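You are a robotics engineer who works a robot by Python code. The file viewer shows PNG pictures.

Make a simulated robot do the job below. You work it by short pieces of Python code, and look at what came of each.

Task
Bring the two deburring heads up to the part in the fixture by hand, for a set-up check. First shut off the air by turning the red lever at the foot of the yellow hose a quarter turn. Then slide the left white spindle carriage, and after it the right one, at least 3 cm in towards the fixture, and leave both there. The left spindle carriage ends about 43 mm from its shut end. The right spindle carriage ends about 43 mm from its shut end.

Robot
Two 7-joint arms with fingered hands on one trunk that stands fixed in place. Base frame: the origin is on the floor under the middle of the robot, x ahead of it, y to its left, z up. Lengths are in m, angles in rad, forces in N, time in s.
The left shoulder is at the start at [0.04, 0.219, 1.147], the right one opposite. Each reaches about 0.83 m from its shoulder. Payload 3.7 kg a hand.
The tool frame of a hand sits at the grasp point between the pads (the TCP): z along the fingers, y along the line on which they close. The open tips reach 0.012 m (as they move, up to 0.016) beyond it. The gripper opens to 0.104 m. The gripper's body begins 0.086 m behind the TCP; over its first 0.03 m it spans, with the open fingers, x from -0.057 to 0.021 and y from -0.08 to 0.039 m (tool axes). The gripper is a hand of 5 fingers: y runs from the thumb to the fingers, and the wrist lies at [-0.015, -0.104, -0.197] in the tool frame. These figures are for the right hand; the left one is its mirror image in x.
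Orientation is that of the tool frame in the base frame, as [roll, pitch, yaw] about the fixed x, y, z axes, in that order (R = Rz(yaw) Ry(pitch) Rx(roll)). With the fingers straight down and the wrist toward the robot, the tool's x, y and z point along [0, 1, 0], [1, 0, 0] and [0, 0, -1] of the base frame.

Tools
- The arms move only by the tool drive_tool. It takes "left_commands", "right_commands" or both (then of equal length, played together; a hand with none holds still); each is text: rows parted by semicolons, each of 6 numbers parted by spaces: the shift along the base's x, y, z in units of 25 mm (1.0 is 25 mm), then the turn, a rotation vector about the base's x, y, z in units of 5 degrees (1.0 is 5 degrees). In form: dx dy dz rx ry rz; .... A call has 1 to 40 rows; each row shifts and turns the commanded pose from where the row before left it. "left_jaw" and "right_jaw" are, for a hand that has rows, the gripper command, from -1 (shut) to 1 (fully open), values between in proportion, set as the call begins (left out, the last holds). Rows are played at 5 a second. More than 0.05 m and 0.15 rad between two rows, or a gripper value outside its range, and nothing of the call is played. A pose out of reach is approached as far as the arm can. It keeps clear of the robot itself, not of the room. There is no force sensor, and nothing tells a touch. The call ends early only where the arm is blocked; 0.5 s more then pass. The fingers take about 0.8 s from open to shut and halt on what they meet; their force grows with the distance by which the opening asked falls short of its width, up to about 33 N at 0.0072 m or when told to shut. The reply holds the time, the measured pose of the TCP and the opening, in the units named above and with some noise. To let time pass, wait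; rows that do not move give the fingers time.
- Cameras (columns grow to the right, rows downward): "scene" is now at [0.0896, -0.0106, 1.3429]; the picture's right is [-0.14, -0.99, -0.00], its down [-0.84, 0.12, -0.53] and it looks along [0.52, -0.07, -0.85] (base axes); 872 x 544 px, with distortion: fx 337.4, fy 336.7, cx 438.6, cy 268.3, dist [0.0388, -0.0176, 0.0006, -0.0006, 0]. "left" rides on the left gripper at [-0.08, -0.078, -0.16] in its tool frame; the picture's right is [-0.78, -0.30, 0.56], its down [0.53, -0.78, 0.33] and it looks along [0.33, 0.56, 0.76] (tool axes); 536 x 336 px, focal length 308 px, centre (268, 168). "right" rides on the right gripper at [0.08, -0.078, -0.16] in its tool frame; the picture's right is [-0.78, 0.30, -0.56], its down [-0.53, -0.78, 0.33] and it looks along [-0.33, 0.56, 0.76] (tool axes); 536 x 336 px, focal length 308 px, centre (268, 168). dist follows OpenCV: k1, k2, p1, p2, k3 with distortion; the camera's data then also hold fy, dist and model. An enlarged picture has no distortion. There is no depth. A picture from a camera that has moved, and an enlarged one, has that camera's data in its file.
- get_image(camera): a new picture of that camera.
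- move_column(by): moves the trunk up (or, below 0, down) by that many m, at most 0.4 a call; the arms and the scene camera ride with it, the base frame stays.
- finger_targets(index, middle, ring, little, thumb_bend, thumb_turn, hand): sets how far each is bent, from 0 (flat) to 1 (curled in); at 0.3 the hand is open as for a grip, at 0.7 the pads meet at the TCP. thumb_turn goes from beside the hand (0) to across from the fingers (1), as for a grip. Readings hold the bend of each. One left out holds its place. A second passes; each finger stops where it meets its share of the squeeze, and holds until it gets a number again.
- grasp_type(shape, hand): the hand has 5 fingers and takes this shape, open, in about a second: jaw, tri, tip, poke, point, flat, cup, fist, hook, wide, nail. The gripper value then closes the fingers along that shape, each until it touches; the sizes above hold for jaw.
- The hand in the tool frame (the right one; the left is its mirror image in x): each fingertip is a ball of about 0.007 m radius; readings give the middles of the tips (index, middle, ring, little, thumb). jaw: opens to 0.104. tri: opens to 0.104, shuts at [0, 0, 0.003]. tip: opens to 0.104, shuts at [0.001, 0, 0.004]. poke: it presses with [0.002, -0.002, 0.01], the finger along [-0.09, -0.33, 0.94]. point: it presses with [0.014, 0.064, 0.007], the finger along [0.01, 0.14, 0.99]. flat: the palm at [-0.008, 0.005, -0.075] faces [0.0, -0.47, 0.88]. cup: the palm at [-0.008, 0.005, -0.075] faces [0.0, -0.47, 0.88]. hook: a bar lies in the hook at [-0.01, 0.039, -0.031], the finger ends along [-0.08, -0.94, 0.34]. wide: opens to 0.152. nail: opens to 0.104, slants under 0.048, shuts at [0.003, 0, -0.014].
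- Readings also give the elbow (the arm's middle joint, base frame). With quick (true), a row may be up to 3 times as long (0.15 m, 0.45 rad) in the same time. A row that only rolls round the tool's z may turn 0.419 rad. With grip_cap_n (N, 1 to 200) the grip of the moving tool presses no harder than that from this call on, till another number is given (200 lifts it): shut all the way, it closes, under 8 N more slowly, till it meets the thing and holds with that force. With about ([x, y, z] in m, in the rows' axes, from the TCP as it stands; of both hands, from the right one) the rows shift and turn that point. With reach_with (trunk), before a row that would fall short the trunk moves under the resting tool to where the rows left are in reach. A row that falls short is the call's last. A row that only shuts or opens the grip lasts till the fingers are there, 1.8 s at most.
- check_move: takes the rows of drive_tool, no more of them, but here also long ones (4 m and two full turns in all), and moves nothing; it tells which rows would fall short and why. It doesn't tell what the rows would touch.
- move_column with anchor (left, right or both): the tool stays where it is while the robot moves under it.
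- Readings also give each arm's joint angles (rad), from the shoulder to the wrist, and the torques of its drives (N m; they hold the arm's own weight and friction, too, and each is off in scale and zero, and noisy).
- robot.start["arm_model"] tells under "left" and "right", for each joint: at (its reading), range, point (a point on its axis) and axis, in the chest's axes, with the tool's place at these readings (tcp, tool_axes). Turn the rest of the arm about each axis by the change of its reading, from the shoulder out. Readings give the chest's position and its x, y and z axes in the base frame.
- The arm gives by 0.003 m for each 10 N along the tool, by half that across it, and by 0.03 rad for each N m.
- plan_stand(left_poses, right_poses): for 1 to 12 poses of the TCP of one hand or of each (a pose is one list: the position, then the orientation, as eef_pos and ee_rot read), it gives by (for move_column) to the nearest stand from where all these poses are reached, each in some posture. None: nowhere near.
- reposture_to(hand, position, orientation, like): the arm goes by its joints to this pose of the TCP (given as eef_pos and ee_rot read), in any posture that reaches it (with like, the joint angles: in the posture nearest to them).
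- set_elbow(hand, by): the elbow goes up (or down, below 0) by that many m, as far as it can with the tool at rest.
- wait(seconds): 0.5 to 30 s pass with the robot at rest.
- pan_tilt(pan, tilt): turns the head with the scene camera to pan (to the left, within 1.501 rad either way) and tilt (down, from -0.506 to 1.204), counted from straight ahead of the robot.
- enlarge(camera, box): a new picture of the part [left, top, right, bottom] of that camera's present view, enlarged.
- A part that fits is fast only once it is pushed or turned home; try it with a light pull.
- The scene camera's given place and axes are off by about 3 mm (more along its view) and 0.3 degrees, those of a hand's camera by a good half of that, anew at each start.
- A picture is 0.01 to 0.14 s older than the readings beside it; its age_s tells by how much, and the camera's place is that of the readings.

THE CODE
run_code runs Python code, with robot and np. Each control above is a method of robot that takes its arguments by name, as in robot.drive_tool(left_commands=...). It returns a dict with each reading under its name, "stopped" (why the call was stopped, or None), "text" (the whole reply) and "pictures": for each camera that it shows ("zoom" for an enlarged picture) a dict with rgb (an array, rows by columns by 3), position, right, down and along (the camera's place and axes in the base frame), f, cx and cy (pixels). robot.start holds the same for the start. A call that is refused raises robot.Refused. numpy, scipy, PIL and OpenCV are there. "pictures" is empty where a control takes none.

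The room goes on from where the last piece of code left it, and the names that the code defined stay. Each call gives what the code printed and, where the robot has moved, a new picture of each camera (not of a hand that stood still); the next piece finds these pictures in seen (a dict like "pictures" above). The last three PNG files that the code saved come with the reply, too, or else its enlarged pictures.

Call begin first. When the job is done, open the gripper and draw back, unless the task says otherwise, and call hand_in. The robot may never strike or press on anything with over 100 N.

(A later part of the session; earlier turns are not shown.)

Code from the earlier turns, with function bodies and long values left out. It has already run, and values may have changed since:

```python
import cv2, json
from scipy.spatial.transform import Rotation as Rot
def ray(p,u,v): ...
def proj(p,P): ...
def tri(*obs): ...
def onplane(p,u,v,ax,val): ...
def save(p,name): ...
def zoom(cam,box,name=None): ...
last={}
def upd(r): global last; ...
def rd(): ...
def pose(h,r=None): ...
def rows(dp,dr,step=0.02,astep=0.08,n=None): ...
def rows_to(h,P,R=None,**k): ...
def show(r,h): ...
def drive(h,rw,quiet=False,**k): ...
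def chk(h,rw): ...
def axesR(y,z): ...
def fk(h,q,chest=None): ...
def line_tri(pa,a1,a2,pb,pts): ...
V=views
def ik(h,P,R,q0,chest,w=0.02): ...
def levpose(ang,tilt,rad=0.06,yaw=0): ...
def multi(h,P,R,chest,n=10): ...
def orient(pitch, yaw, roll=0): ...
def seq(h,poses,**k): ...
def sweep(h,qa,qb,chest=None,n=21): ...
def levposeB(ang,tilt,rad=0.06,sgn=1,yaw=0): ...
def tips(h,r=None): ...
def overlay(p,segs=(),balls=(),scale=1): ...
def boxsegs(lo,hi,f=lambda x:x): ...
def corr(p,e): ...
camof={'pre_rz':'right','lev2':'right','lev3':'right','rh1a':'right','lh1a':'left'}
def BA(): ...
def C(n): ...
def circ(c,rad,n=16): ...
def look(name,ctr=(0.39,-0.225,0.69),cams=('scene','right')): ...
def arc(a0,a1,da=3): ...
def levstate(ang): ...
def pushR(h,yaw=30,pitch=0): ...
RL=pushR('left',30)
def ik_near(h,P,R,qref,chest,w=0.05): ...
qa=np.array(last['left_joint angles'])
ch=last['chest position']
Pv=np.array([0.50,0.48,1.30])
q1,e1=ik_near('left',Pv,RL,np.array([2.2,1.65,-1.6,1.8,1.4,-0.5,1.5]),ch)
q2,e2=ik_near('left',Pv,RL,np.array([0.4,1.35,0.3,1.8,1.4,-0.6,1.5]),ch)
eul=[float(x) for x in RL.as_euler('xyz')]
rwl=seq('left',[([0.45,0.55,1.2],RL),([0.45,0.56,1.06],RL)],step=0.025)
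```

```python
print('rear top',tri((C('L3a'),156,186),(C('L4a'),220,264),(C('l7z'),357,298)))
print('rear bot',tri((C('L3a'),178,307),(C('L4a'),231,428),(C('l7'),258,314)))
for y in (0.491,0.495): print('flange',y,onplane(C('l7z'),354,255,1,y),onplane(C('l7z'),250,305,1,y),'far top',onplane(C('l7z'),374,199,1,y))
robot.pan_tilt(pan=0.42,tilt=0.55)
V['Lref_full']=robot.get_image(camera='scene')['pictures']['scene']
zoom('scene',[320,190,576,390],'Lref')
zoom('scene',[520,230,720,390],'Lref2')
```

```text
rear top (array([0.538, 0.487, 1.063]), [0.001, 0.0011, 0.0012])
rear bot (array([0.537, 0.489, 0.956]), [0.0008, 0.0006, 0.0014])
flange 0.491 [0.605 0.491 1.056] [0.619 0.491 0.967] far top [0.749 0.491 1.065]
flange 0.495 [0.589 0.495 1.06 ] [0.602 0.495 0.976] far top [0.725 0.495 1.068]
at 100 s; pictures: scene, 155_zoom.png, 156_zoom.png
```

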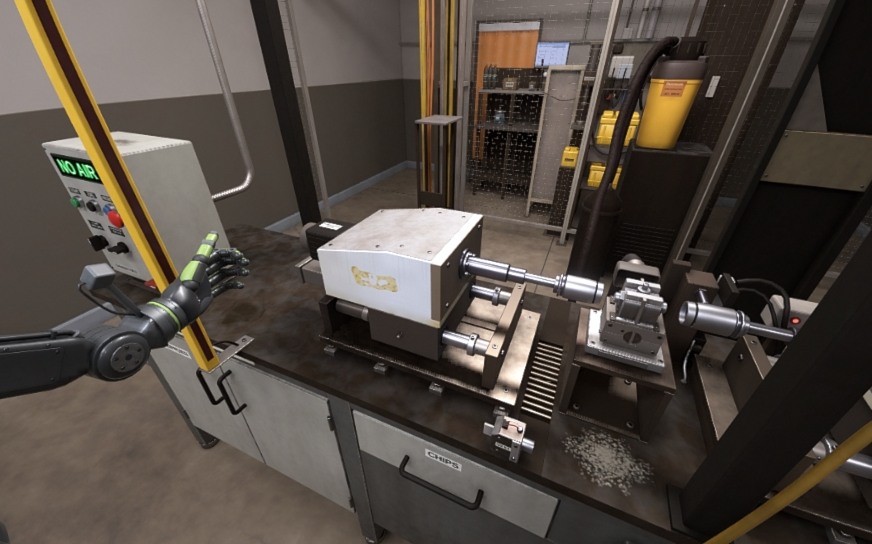

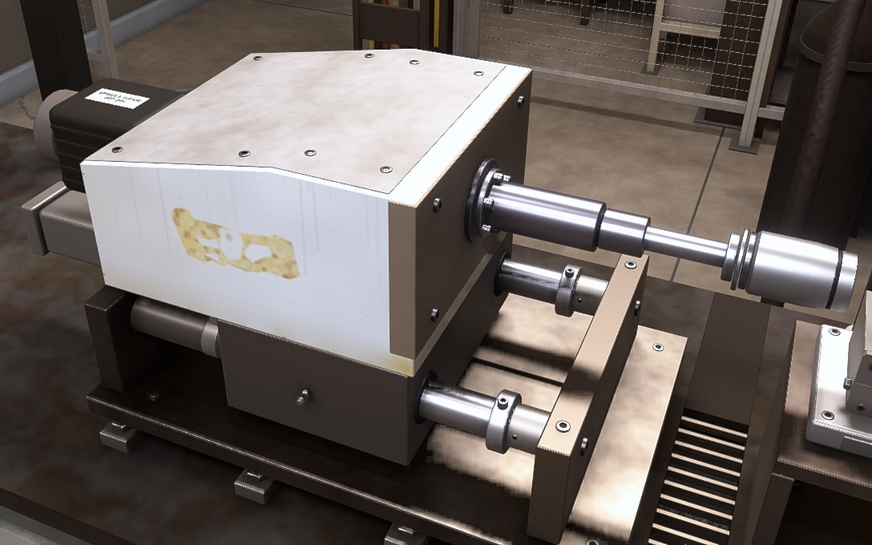

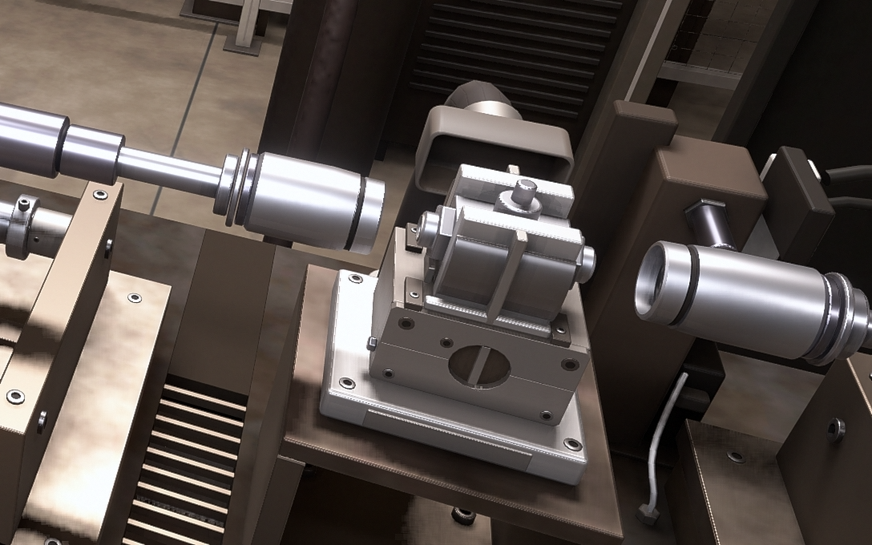

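```python
def rect(p,x,y0,y1,z0,z1,res=0.0005):
    ys=np.arange(y0,y1,-res);zs=np.arange(z0,z1,-res);Y,Z=np.meshgrid(ys,zs)
    P=np.stack([np.full_like(Y,x),Y,Z],-1)-p['position']
    d=P@p['along'];u=p['cx']+p['f']*(P@p['right'])/d;v=p['cy']+p.get('fy',p['f'])*(P@p['down'])/d
    return cv2.remap(p['rgb'],u.astype(np.float32),v.astype(np.float32),cv2.INTER_LINEAR)
def shift(a,b,box,x,rngy,res=0.0005):
    # how far the patch box=(y0,y1,z0,z1) on the plane x has moved along y from view a to view b
    y0,y1,z0,z1=box
    A=cv2.cvtColor(rect(a,x,y0,y1,z0,z1),cv2.COLOR_RGB2GRAY)
    B=cv2.cvtColor(rect(b,x,y0+rngy[1],y1+rngy[0],z0+0.006,z1-0.006),cv2.COLOR_RGB2GRAY)
    m=cv2.matchTemplate(B,A,cv2.TM_CCOEFF_NORMED);_,mx,_,(i,j)=cv2.minMaxLoc(m)
    return round((rngy[1]-i*res)*1000,1),round((0.006-j*res)*1000,1),round(mx,2)
LBOX=(0.42,0.235,1.06,0.975)
print('since the start:',shift(C('L3a'),C('Lref'),LBOX,0.537,(-0.07,0.01)))
r=upd(robot.finger_targets(hand='left',index=0.58,middle=0.56,ring=0.58,little=0.55))
print(r['left_fingertips'])
r=drive('left',seq('left',[([0.50,0.50,1.025],RL),([0.555,0.482,1.025],RL)],step=0.015))
print(tips('left'))
zoom('left',[140,90,460,290],'l8z')
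zoom('scene',[240,190,496,390],'s8z')
```

```text
since the start: (0.0, 0.0, 0.99)
[[-0.0062, 0.0111, -0.0054], [0.0116, 0.0242, 0.0038], [0.0276, 0.0204, -0.0019], [0.0455, 0.0122, -0.0202], [-0.0491, 0.0478, -0.0418]]
stopped: None | t 103.8 left [0.5571, 0.4811, 1.0268] [-2.067, 1.569, -2.589] w 0.0527 
  q [0.784, 1.525, -1.201, 1.756, 2.243, 0.539, 0.859] elbow [0.0688, 0.5347, 1.13] 
  tq [7.47, 12.02, 7.66, 0.93, -0.59, 1.23, -0.29] chest [-0.0005, 0.0011, 1.1462]
[[0.573 0.499 1.033]
 [0.573 0.501 1.016]
 [0.569 0.503 0.999]
 [0.559 0.511 0.978]
 [0.545 0.543 1.076]]
at 104 s; pictures: scene, left, 160_zoom.png, 161_zoom.png
```

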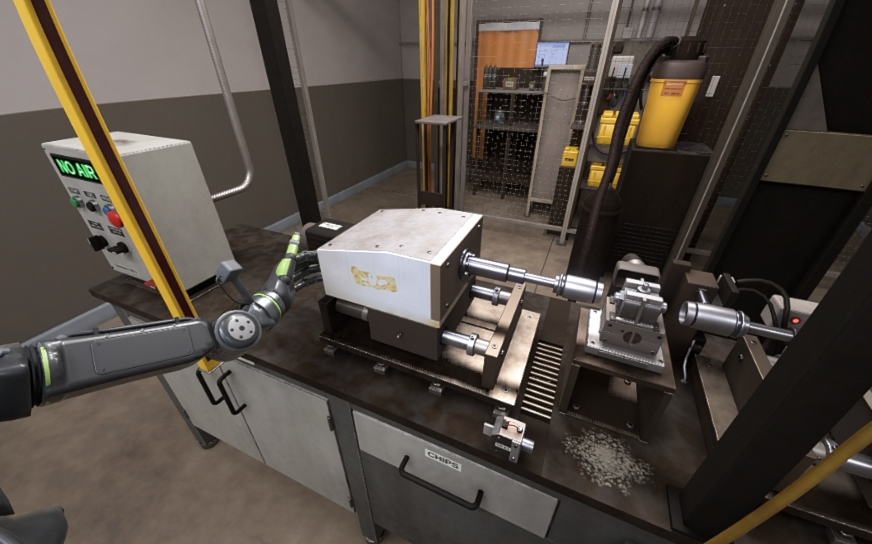

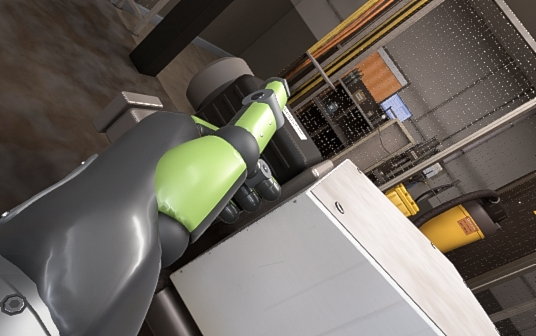

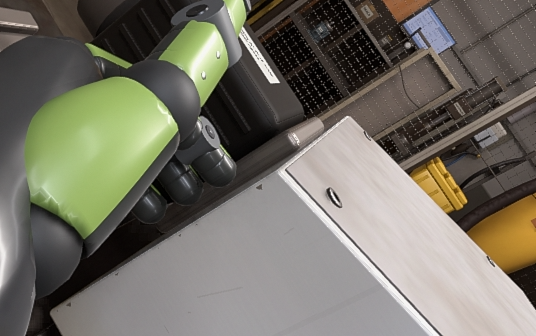

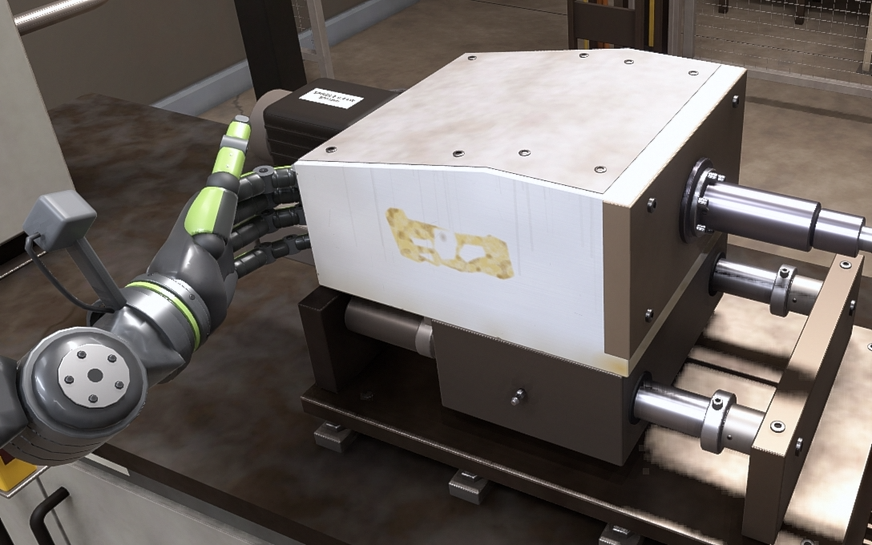

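```python
def measL(name='mL'):
    zoom('scene',[320,190,576,390],name)
    s=shift(C('Lref'),C(name),LBOX,0.537,(-0.07,0.01));print('left carriage dy, dz (mm), match:',s);return s
r=drive('left',rows([-0.008,0,0],[0,0,0],step=0.004))
yL0=last['left_eef_pos'][1];cmdL=0
def pushL(d,step=0.002):
    global cmdL
    r=drive('left',rows([0,-d,0],[0,0,0],step=step));cmdL+=d
    print('commanded',round(cmdL*1000,1),'hand moved',round((yL0-r['left_eef_pos'][1])*1000,1),'tips y',tips('left')[:4,1],r['left_bend'])
    return measL()
pushL(0.016)
```

```text
stopped: None | t 104.5 left [0.548, 0.4824, 1.0248] [-2.721, 1.565, 3.043] w 0.0527 
  q [0.771, 1.552, -1.208, 1.782, 2.229, 0.557, 0.883] elbow [0.0615, 0.5366, 1.1343] 
  tq [6.98, 11.89, 7.89, 0.64, -0.79, 1.2, -0.2] chest [-0.0007, 0.0011, 1.1462]
stopped: None | t 106.6 left [0.5485, 0.475, 1.0268] [-2.938, 1.569, 2.837] w 0.0525 
  q [0.771, 1.545, -1.204, 1.819, 2.299, 0.59, 0.799] elbow [0.0621, 0.5356, 1.1335] 
  tq [7.54, 5.8, 7.6, 8.8, -2.39, -0.91, -0.38] chest [-0.0007, 0.0034, 1.147]
commanded 16.0 hand moved 7.4 tips y [0.494 0.495 0.497 0.505] [0.57, 0.56, 0.57, 0.55, 0.77, 0.13]
left carriage dy, dz (mm), match: (0.0, 0.0, 1.0)
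at 107 s; pictures: scene, left, 165_zoom.png
```

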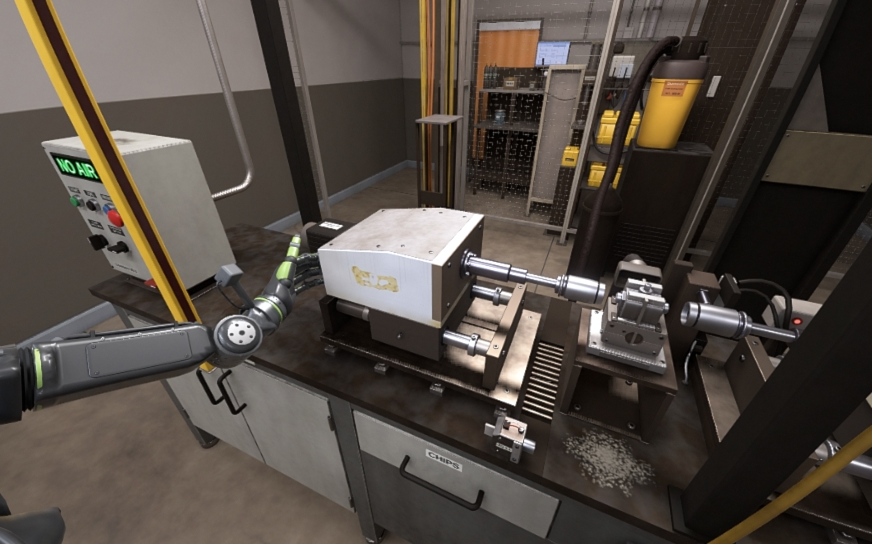

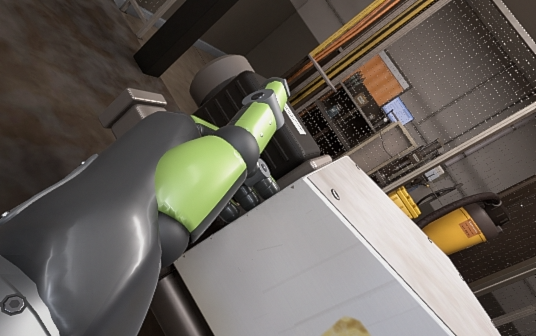

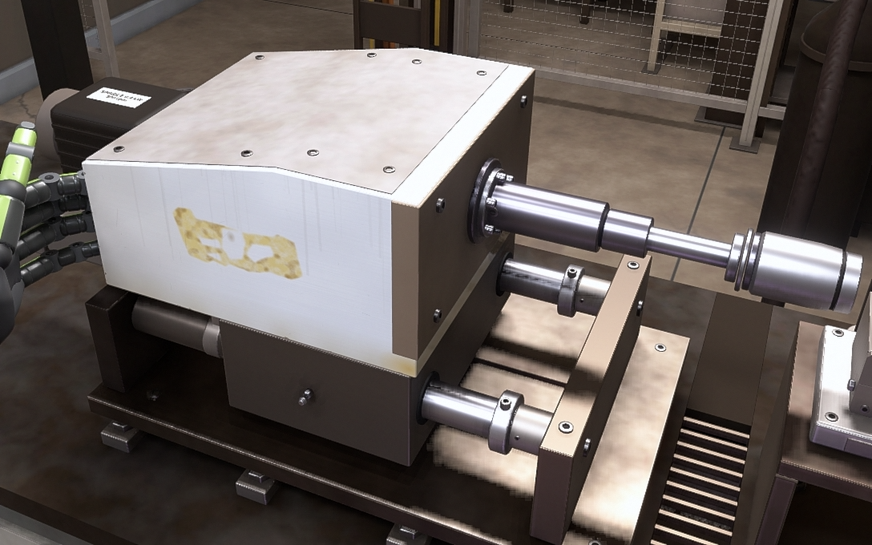

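```python
tq0={'left':np.array([7.2,11.95,7.8,0.8,-0.7,1.2,-0.25])}
def force(h):
    q=last[h+'_joint angles'];t,Rt,pts,axs=fk(h,q);c=tips(h)[:3].mean(0)
    J=np.array([np.cross(a,c-p) for a,p in zip(axs,pts)])
    d=np.array(last[h+'_joint torques'])-tq0[h]
    w=np.array([1,1,1,1,3,3,3.])
    F=np.linalg.lstsq(J*w[:,None],d*w,rcond=None)[0]
    print('force by the hand ~',F.round(1),' per joint along y',np.where(abs(J[:,1])>0.05,d/J[:,1],np.nan).round(0))
    return F
force('left')
```

```text
force by the hand ~ [ -4.6 -15.4   1.7]  per joint along y [ nan -13.  nan -16. -17. -13.  nan]
at 107 s; pictures: none, as the robot has not moved
```

```python
for i in range(3):
    s=pushL(0.004);F=force('left')
    if abs(F[1])>40 or s[0]<-3: break
```

```text
stopped: None | t 107.5 left [0.5463, 0.473, 1.0251] [2.81, 1.568, 2.309] w 0.0515 
  q [0.77, 1.546, -1.204, 1.833, 2.32, 0.606, 0.777] elbow [0.0621, 0.5356, 1.1335] 
  tq [7.53, 3.16, 8.07, 10.13, -3.14, -1.54, -0.39] chest [-0.0008, 0.0039, 1.147]
commanded 20.0 hand moved 9.4 tips y [0.494 0.496 0.495 0.503] [0.55, 0.56, 0.56, 0.55, 0.77, 0.13]
left carriage dy, dz (mm), match: (0.0, 0.0, 1.0)
force by the hand ~ [ -1.5 -19.4   2. ]  per joint along y [ nan -19.  nan -19. -25. -16.  nan]
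stopped: None | t 108.4 left [0.5471, 0.4711, 1.0264] [2.752, 1.568, 2.258] w 0.0525 
  q [0.771, 1.543, -1.203, 1.843, 2.344, 0.616, 0.749] elbow [0.0621, 0.5356, 1.1335] 
  tq [8.31, 0.28, 8.42, 13.32, -4.02, -2.27, -0.46] chest [0.0005, 0.0051, 1.1464]
commanded 24.0 hand moved 11.3 tips y [0.49  0.491 0.492 0.501] [0.57, 0.56, 0.57, 0.55, 0.77, 0.13]
left carriage dy, dz (mm), match: (-3.0, 0.0, 1.0)
force by the hand ~ [ -2.  -25.8   3.7]  per joint along y [ nan -25.  nan -25. -34. -20.  nan]
stopped: None | t 109.4 left [0.5458, 0.4675, 1.0267] [2.752, 1.568, 2.258] w 0.0522 
  q [0.771, 1.541, -1.203, 1.854, 2.358, 0.627, 0.731] elbow [0.0656, 0.537, 1.1318] 
  tq [8.5, -0.02, 8.36, 14.11, -3.97, -2.66, -0.48] chest [0.0007, 0.0053, 1.1464]
commanded 28.0 hand moved 14.9 tips y [0.486 0.487 0.488 0.497] [0.58, 0.54, 0.57, 0.55, 0.77, 0.13]
left carriage dy, dz (mm), match: (-9.0, 0.0, 1.0)
force by the hand ~ [ -2.2 -27.    3.5]  per joint along y [ nan -26.  nan -27. -34. -22.  nan]
at 110 s; pictures: scene, left, 168_zoom.png, 170_zoom.png, 172_zoom.png
```

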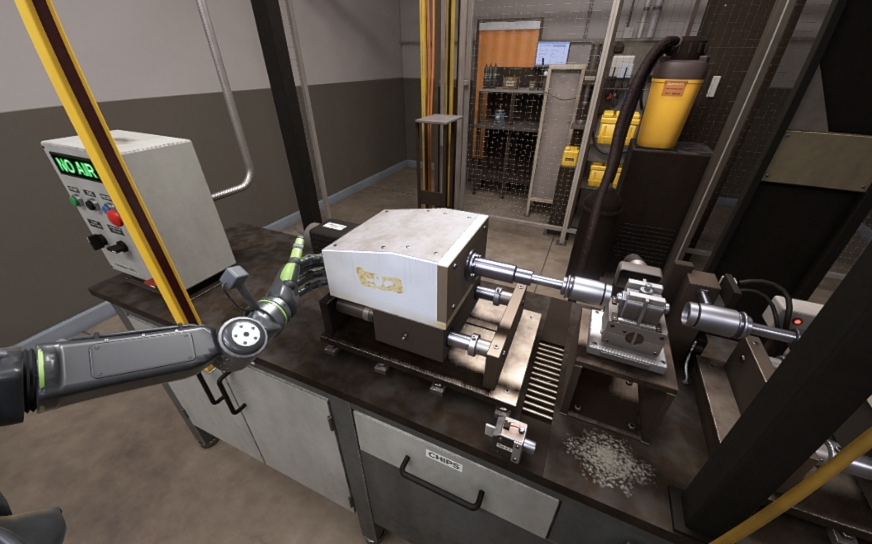

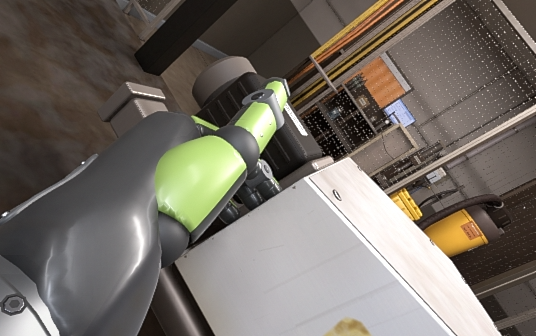

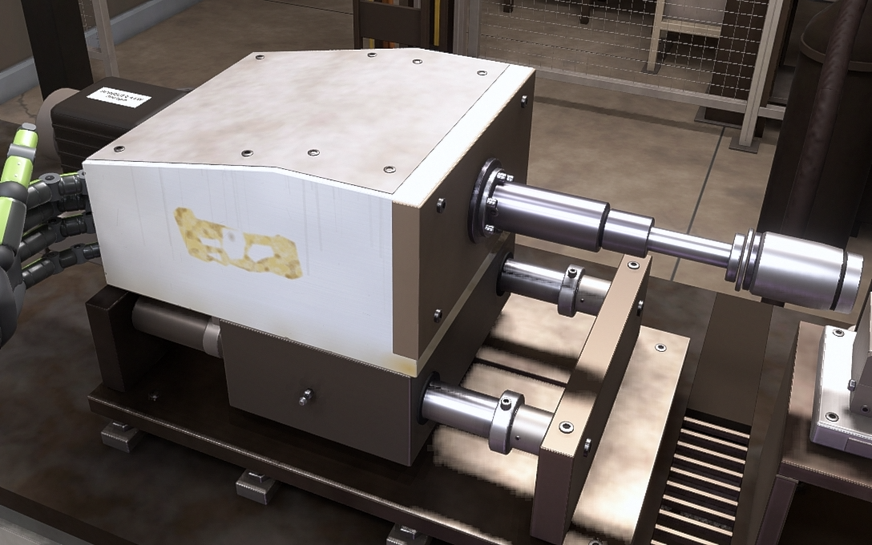

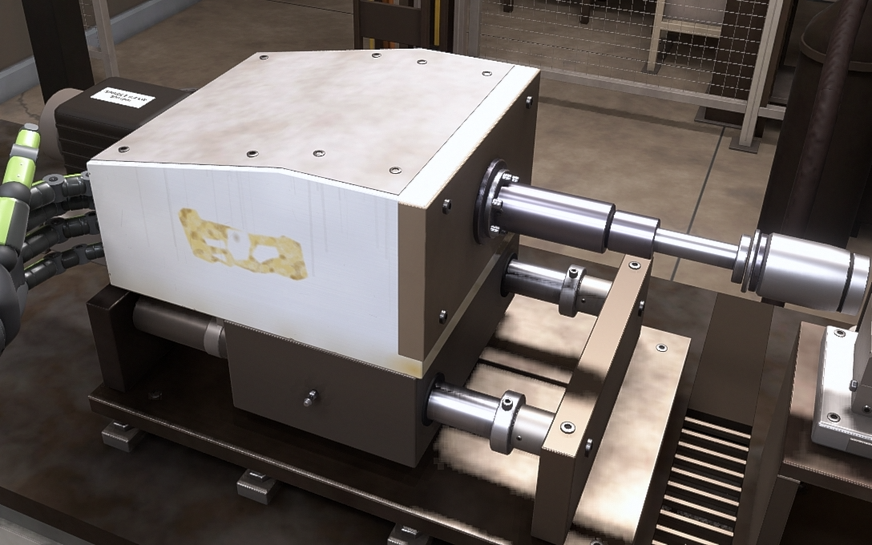

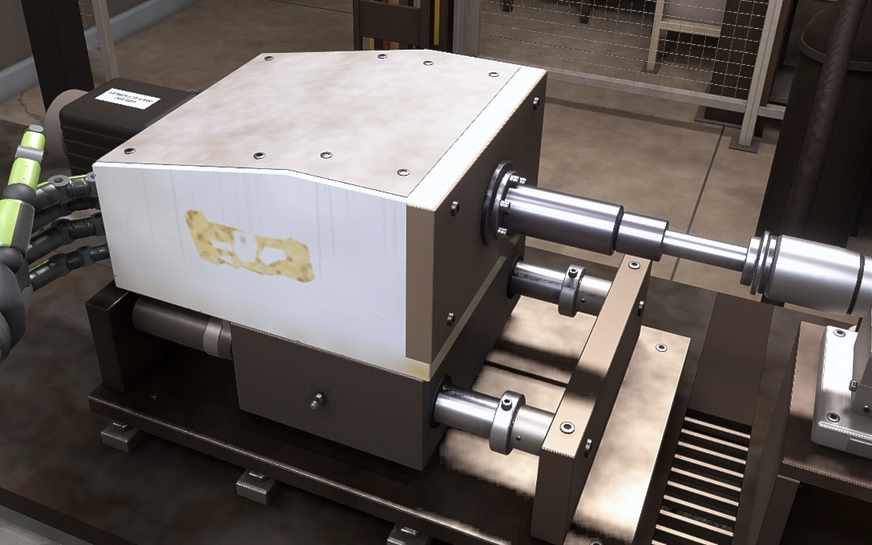

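```python
def measL(name='mL'):
    zoom('scene',[320,190,576,390],name)
    s=shift(C('Lref'),C(name),LBOX,0.537,(-0.07,0.01))
    f=shift(C('Lref'),C(name),(0.165,0.09,0.955,0.88),0.54,(-0.01,0.01))
    print('left carriage',s,'fixed',f,'=> travel mm',round(f[0]-s[0],1));return (s[0]-f[0],)
for d in (0.010,0.010):
    s=pushL(d);F=force('left')
    if abs(F[1])>40: break
zoom('scene',[520,230,720,390],'mL2')
```

```text
stopped: None | t 111.2 left [0.5459, 0.4552, 1.0287] [1.606, 1.566, 1.109] w 0.0549 
  q [0.771, 1.532, -1.199, 1.883, 2.386, 0.651, 0.691] elbow [0.0679, 0.5347, 1.1302] 
  tq [6.4, 0.11, 6.78, 12.09, -3.1, -3.04, -0.48] chest [-0.0015, 0.0032, 1.1468]
commanded 38.0 hand moved 27.2 tips y [0.475 0.477 0.477 0.485] [0.56, 0.56, 0.57, 0.55, 0.77, 0.13]
left carriage (-18.5, 0.0, 1.0) fixed (0.0, 0.0, 0.99) => travel mm 18.5
force by the hand ~ [  1.5 -23.4  -1. ]  per joint along y [ nan -26.  nan -23. -26. -23.  nan]
stopped: None | t 112.7 left [0.5453, 0.4467, 1.0253] [1.73, 1.567, 1.235] w 0.0525 
  q [0.77, 1.522, -1.201, 1.908, 2.414, 0.679, 0.649] elbow [0.0704, 0.5328, 1.1274] 
  tq [7.86, -0.48, 7.96, 13.16, -3.89, -3.06, -0.4] chest [-0.0011, 0.0048, 1.1477]
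commanded 48.0 hand moved 35.7 tips y [0.466 0.468 0.467 0.476] [0.56, 0.57, 0.57, 0.55, 0.77, 0.13]
left carriage (-27.0, 0.0, 1.0) fixed (0.0, 0.0, 0.98) => travel mm 27.0
force by the hand ~ [  0.1 -26.1   2.5]  per joint along y [ nan -27.  nan -25. -35. -23.  nan]
at 113 s; pictures: scene, left, 175_zoom.png, 177_zoom.png, 178_zoom.png
```

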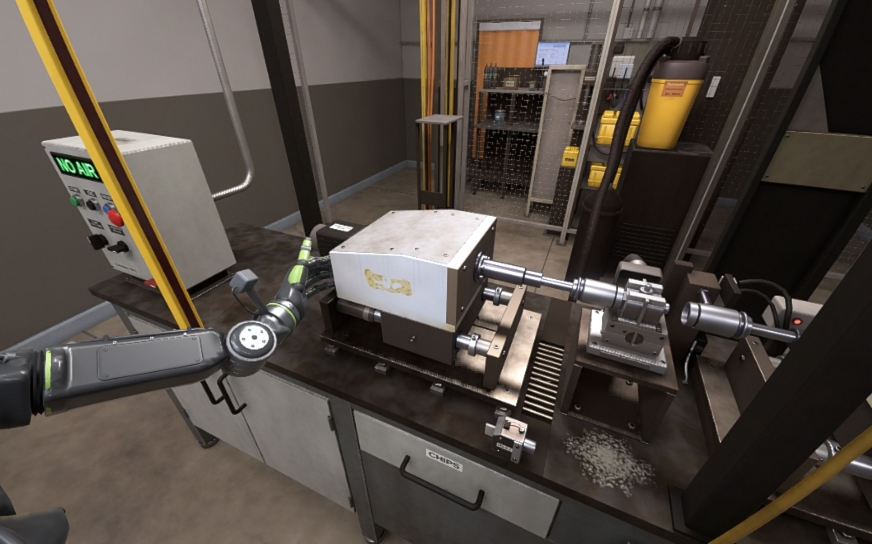

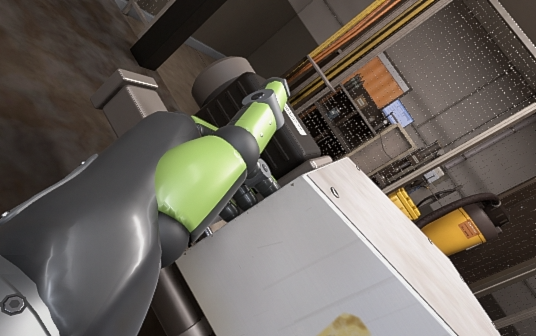

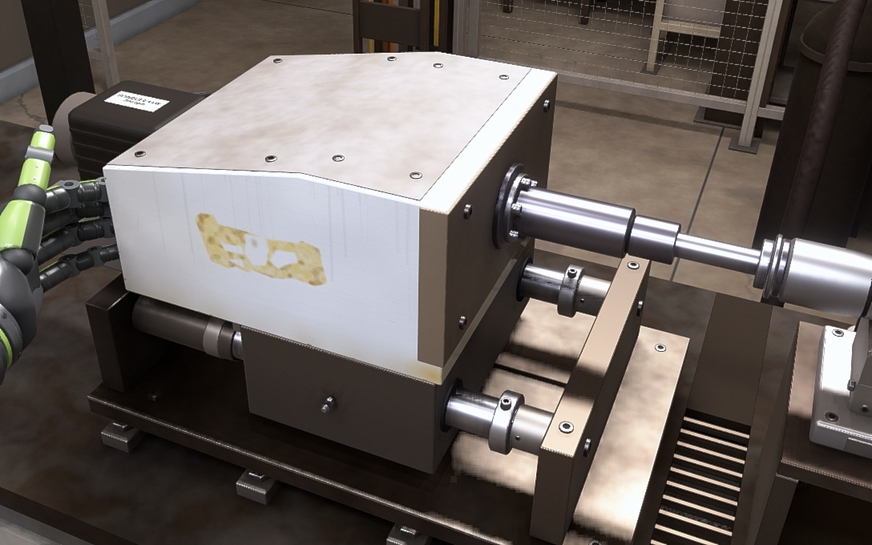

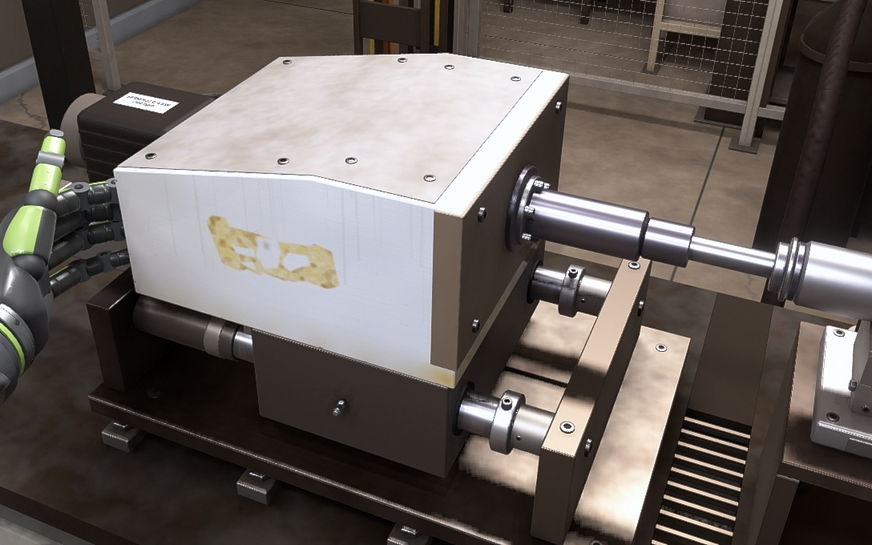

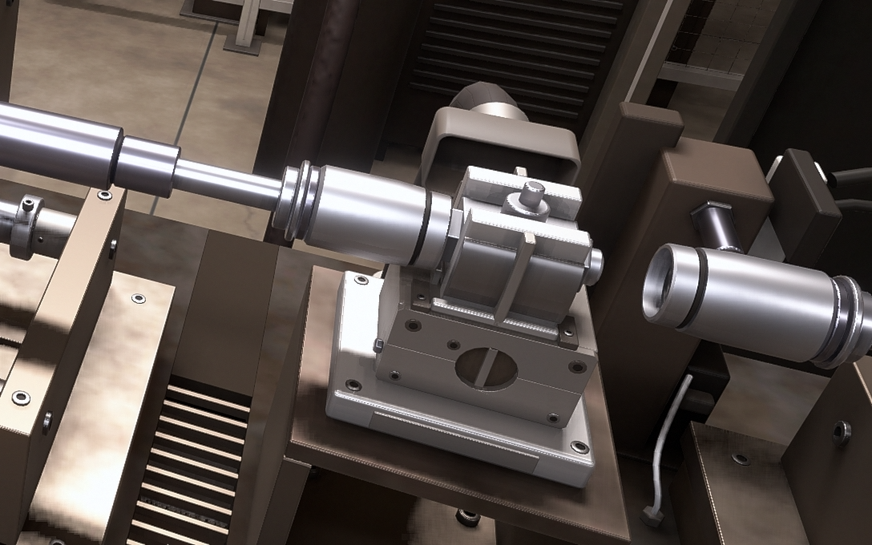

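```python
for d in (0.004,0.004,0.004):
    s=pushL(d);F=force('left')
    if abs(F[1])>34: break
zoom('scene',[520,230,720,390],'mL2')
```

```text
stopped: None | t 113.6 left [0.547, 0.444, 1.0281] [1.234, 1.564, 0.743] w 0.0543 
  q [0.773, 1.518, -1.196, 1.915, 2.429, 0.686, 0.628] elbow [0.0691, 0.5355, 1.1266] 
  tq [5.27, -2.68, 5.72, 13.86, -3.32, -4.21, -0.5] chest [-0.0016, 0.0046, 1.1478]
commanded 52.0 hand moved 38.4 tips y [0.466 0.468 0.467 0.474] [0.55, 0.54, 0.55, 0.55, 0.77, 0.13]
left carriage (-28.0, 0.0, 1.0) fixed (0.0, 0.0, 0.99) => travel mm 28.0
force by the hand ~ [  2.4 -27.6  -2.7]  per joint along y [ nan -32.  nan -26. -30. -28.  nan]
stopped: None | t 114.5 left [0.5458, 0.4452, 1.0262] [2.335, 1.568, 1.855] w 0.0522 
  q [0.771, 1.518, -1.199, 1.925, 2.449, 0.7, 0.609] elbow [0.0677, 0.5373, 1.1293] 
  tq [7.92, -4.76, 7.56, 19.19, -4.73, -5.21, -0.48] chest [-0.0006, 0.0061, 1.1469]
commanded 56.0 hand moved 37.2 tips y [0.465 0.465 0.466 0.475] [0.56, 0.55, 0.58, 0.55, 0.77, 0.13]
left carriage (-28.0, 0.0, 1.0) fixed (0.0, 0.0, 0.98) => travel mm 28.0
force by the hand ~ [ -3.8 -37.    3. ]  per joint along y [ nan -36.  nan -37. -44. -33.  nan]
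at 114 s; pictures: scene, 181_zoom.png, 183_zoom.png, 184_zoom.png
```

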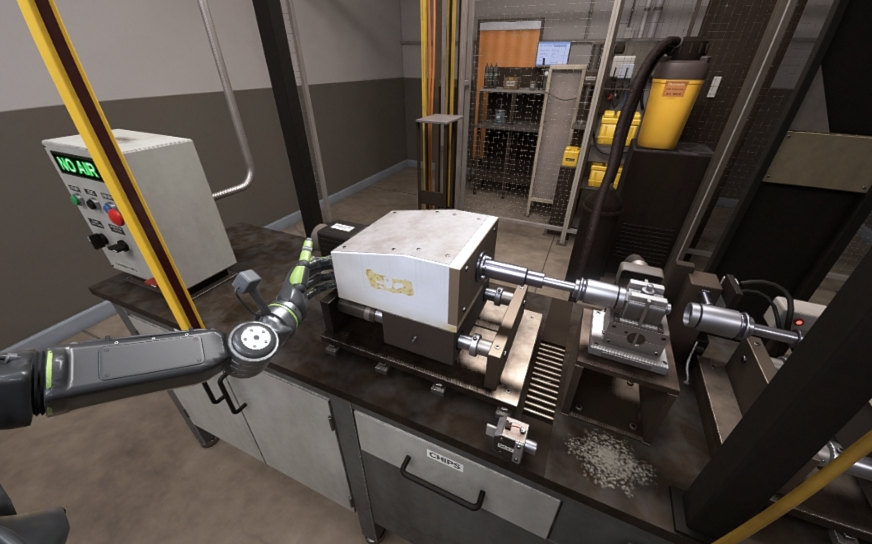

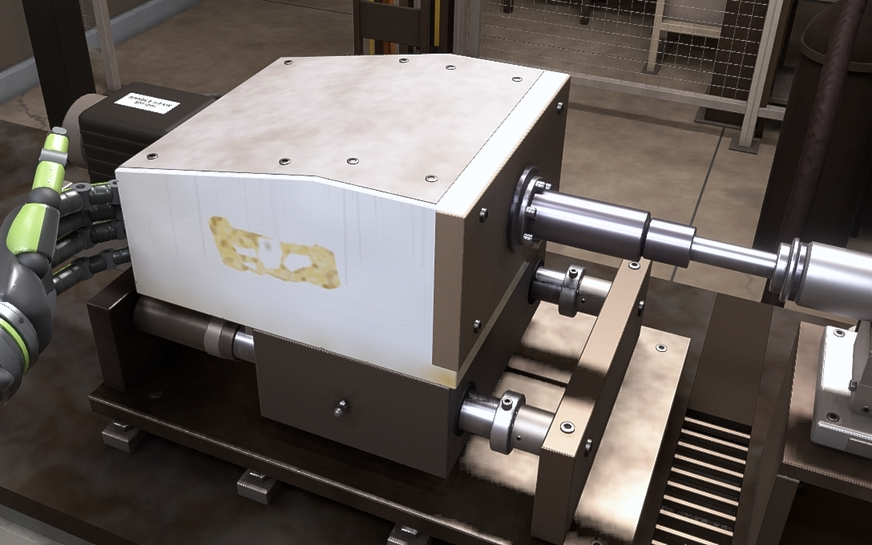

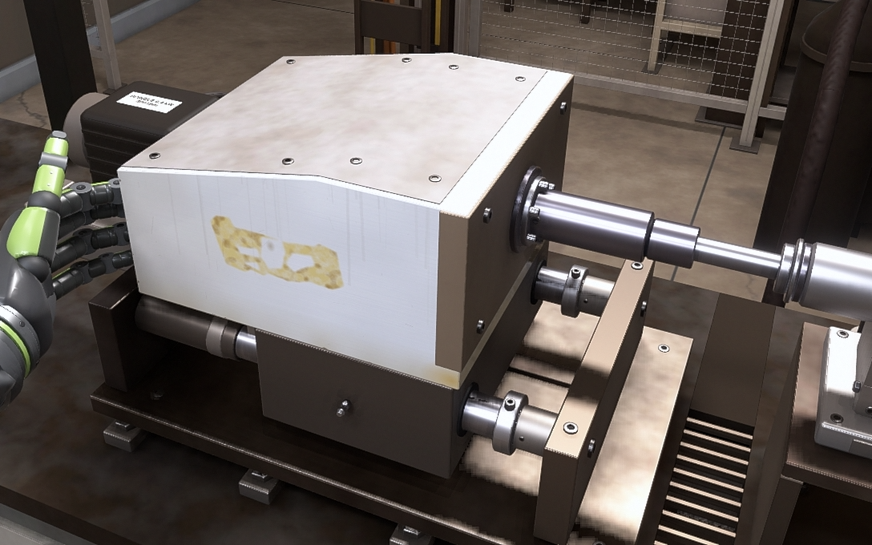

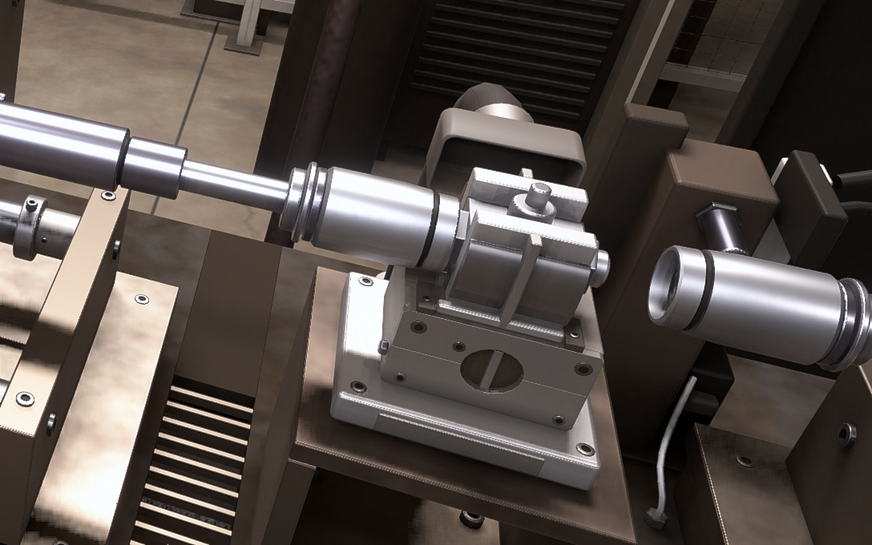

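```python
s=pushL(-0.016,step=0.004);F=force('left')
zoom('scene',[580,260,680,330],'z_head')
zoom('scene',[430,280,545,385],'z_rods')
zoom('left',[100,190,300,336],'z_rear');camof['z_rear']='left'
```

```text
stopped: None | t 115.8 left [0.547, 0.4482, 1.0262] [-2.213, 1.569, -2.719] w 0.0541 
  q [0.764, 1.525, -1.194, 1.888, 2.388, 0.651, 0.686] elbow [0.0695, 0.5338, 1.1303] 
  tq [7.42, 5.04, 7.69, 7.33, -2.24, -1.28, -0.34] chest [-0.0006, 0.0027, 1.1468]
commanded 40.0 hand moved 34.2 tips y [0.466 0.467 0.47  0.478] [0.58, 0.56, 0.57, 0.55, 0.77, 0.13]
left carriage (-28.0, 0.0, 1.0) fixed (0.0, 0.0, 0.99) => travel mm 28.0
force by the hand ~ [  2.  -13.9   0.2]  per joint along y [ nan -15.  nan -13. -16. -13.  nan]
at 116 s; pictures: scene, 188_zoom.png, 189_zoom.png, 190_zoom.png
```

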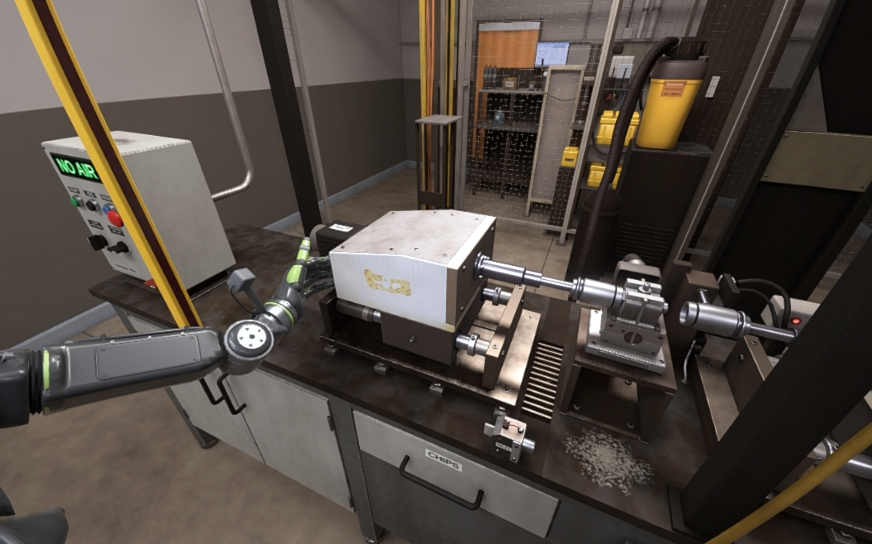

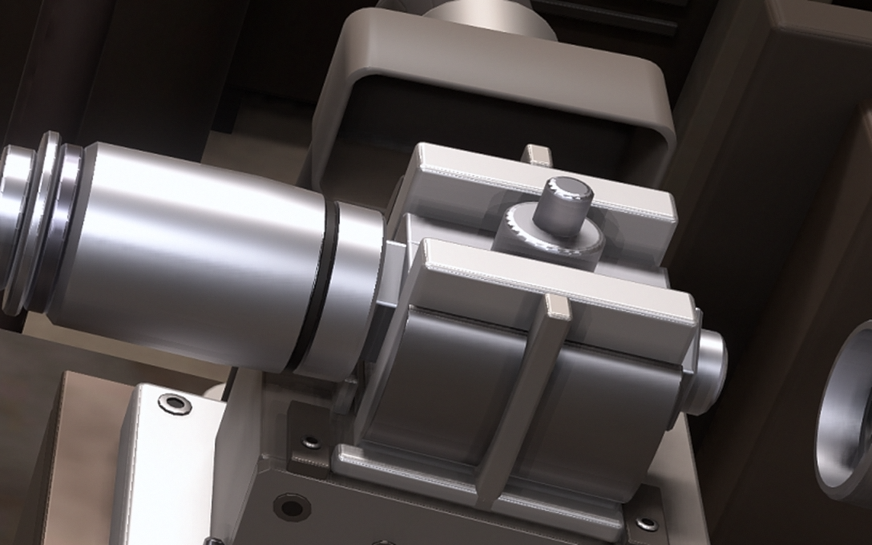

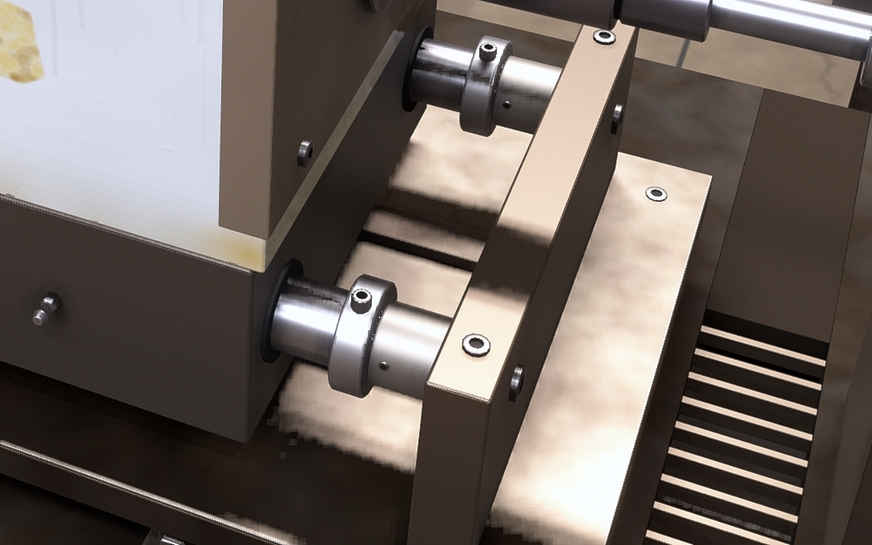

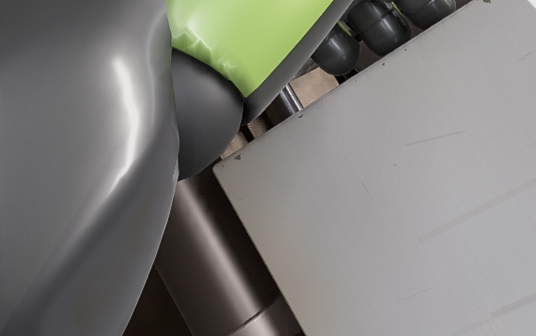

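```python
print('stem top',tri((C('F5a'),451,243),(C('Lref2'),526,184),(C('L2b'),643,205)))
print('R mouth centre',tri((C('F5a'),594,326),(C('Lref2'),652,281),(C('L2b'),737,277)))
print('bolt TL',tri((C('F5a'),378,424),(C('Lref2'),405,323),(C('L2b'),556,317)))
print('bolt TR',tri((C('F5a'),551,420),(C('Lref2'),570,365),(C('L2b'),678,341)))
for nm,uv in [('L mouth top',(318,286)),('L mouth bot',(320,375)),('L nose',(367,330)),('L hex',(381,330)),('R nose',(535,327)),('stem',(451,243))]:
    print(nm,onplane(C('F5a'),*uv,0,0.651))
zoom('scene',[335,280,435,350],'z_rr')
print('block rear now',onplane(C('mL'),254,332,0,0.537),' at start',onplane(C('L4a'),360,452,0,0.537))
p=C('z_rr')
def circy(c,rad,n=20): 
    P=[np.array(c)+rad*np.array([np.cos(a),0,np.sin(a)]) for a in np.linspace(0,2*np.pi,n+1)];return list(zip(P[:-1],P[1:]))
overlay(p,circy([0.5616,0.40,0.914],0.018)+circy([0.5616,0.38,0.914],0.018)).save('a.png')
```

```text
stem top (array([ 0.651, -0.085,  1.071]), [0.0007, 0.0004, 0.0003])
R mouth centre (array([ 0.649, -0.148,  1.034]), [0.0006, 0.0005, 0.0005])
bolt TL (array([ 0.615, -0.05 ,  1.001]), [0.0005, 0.001, 0.0006])
bolt TR (array([ 0.616, -0.121,  1.001]), [0.0008, 0.0008, 0.0006])
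L mouth top [ 0.651 -0.028  1.053]
L mouth bot [ 0.651 -0.028  1.015]
L nose [ 0.651 -0.049  1.034]
L hex [ 0.651 -0.055  1.034]
R nose [ 0.651 -0.122  1.034]
stem [ 0.651 -0.085  1.071]
block rear now [0.537 0.354 0.953]  at start [0.537 0.384 0.954]
at 116 s; pictures: a.png
```

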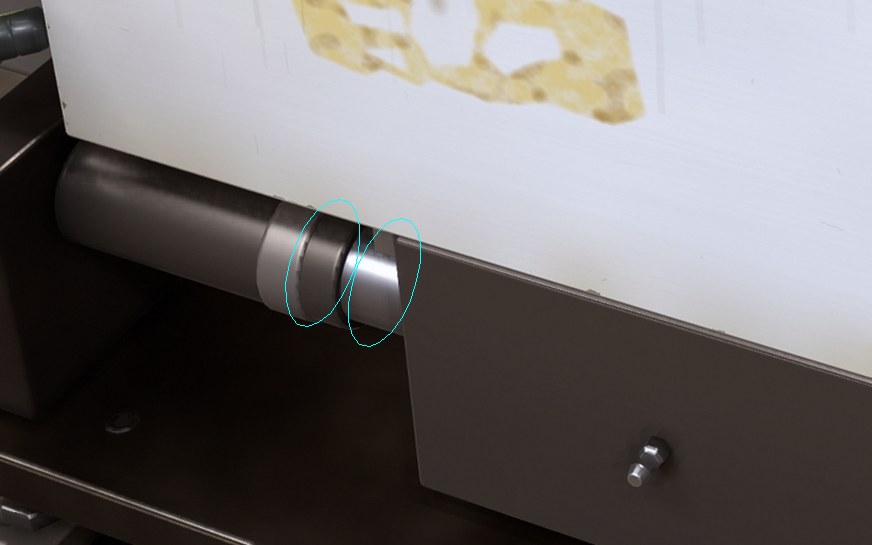

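```python
for d in (0.014,0.003,0.003,0.003):
    s=pushL(d);F=force('left')
    if abs(F[1])>48 or s[0]<-31: break
zoom('scene',[580,260,680,330],'z_head2')
```

```text
stopped: None | t 117.7 left [0.5474, 0.4433, 1.0263] [1.625, 1.565, 1.137] w 0.0523 
  q [0.766, 1.515, -1.19, 1.916, 2.433, 0.691, 0.623] elbow [0.0738, 0.5347, 1.1279] 
  tq [6.68, -2.2, 6.93, 15.99, -3.95, -4.16, -0.53] chest [-0.0005, 0.0054, 1.1474]
commanded 54.0 hand moved 39.1 tips y [0.465 0.465 0.466 0.473] [0.54, 0.55, 0.55, 0.55, 0.77, 0.13]
left carriage (-28.0, 0.0, 1.0) fixed (0.0, 0.0, 0.98) => travel mm 28.0
force by the hand ~ [ -3.8 -30.6   1.2]  per joint along y [ nan -31.  nan -31. -36. -28.  nan]
stopped: None | t 118.6 left [0.5471, 0.4437, 1.0265] [1.798, 1.563, 1.319] w 0.0527 
  q [0.766, 1.515, -1.19, 1.925, 2.449, 0.703, 0.602] elbow [0.0738, 0.5347, 1.1279] 
  tq [7.21, -6.03, 7.07, 18.92, -4.42, -5.37, -0.48] chest [-0.0006, 0.0062, 1.147]
commanded 57.0 hand moved 38.7 tips y [0.465 0.467 0.465 0.474] [0.55, 0.55, 0.58, 0.55, 0.77, 0.13]
left carriage (-28.0, 0.0, 1.0) fixed (0.0, 0.0, 0.98) => travel mm 28.0
force by the hand ~ [  0.5 -36.7   1. ]  per joint along y [ nan -39.  nan -37. -41. -34.  nan]
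stopped: None | t 119.5 left [0.5471, 0.4429, 1.0256] [1.775, 1.564, 1.298] w 0.0527 
  q [0.766, 1.51, -1.19, 1.93, 2.457, 0.712, 0.59] elbow [0.0699, 0.5354, 1.1238] 
  tq [7.56, -5.18, 7.54, 20.38, -5.1, -5.43, -0.51] chest [-0.0006, 0.0066, 1.1469]
commanded 60.0 hand moved 39.5 tips y [0.464 0.465 0.465 0.473] [0.55, 0.55, 0.58, 0.55, 0.77, 0.13]
left carriage (-30.0, 0.0, 1.0) fixed (0.0, 0.0, 0.98) => travel mm 30.0
force by the hand ~ [ -7.6 -39.2   4. ]  per joint along y [ nan -37.  nan -40. -49. -34.  nan]
stopped: None | t 120.4 left [0.5471, 0.4396, 1.0265] [1.782, 1.557, 1.307] w 0.053 
  q [0.768, 1.508, -1.19, 1.939, 2.464, 0.723, 0.574] elbow [0.0699, 0.5354, 1.1238] 
  tq [6.91, -7.37, 6.94, 21.47, -5.04, -5.97, -0.36] chest [0.0001, 0.0071, 1.1475]
commanded 63.0 hand moved 42.8 tips y [0.461 0.462 0.462 0.47 ] [0.54, 0.55, 0.56, 0.55, 0.77, 0.13]
left carriage (-32.0, 0.0, 1.0) fixed (0.0, 0.0, 0.98) => travel mm 32.0
force by the hand ~ [ -5.4 -41.3   2.6]  per joint along y [ nan -42.  nan -42. -50. -36.  nan]
at 120 s; pictures: scene, left, 198_zoom.png, 200_zoom.png, 201_zoom.png
```

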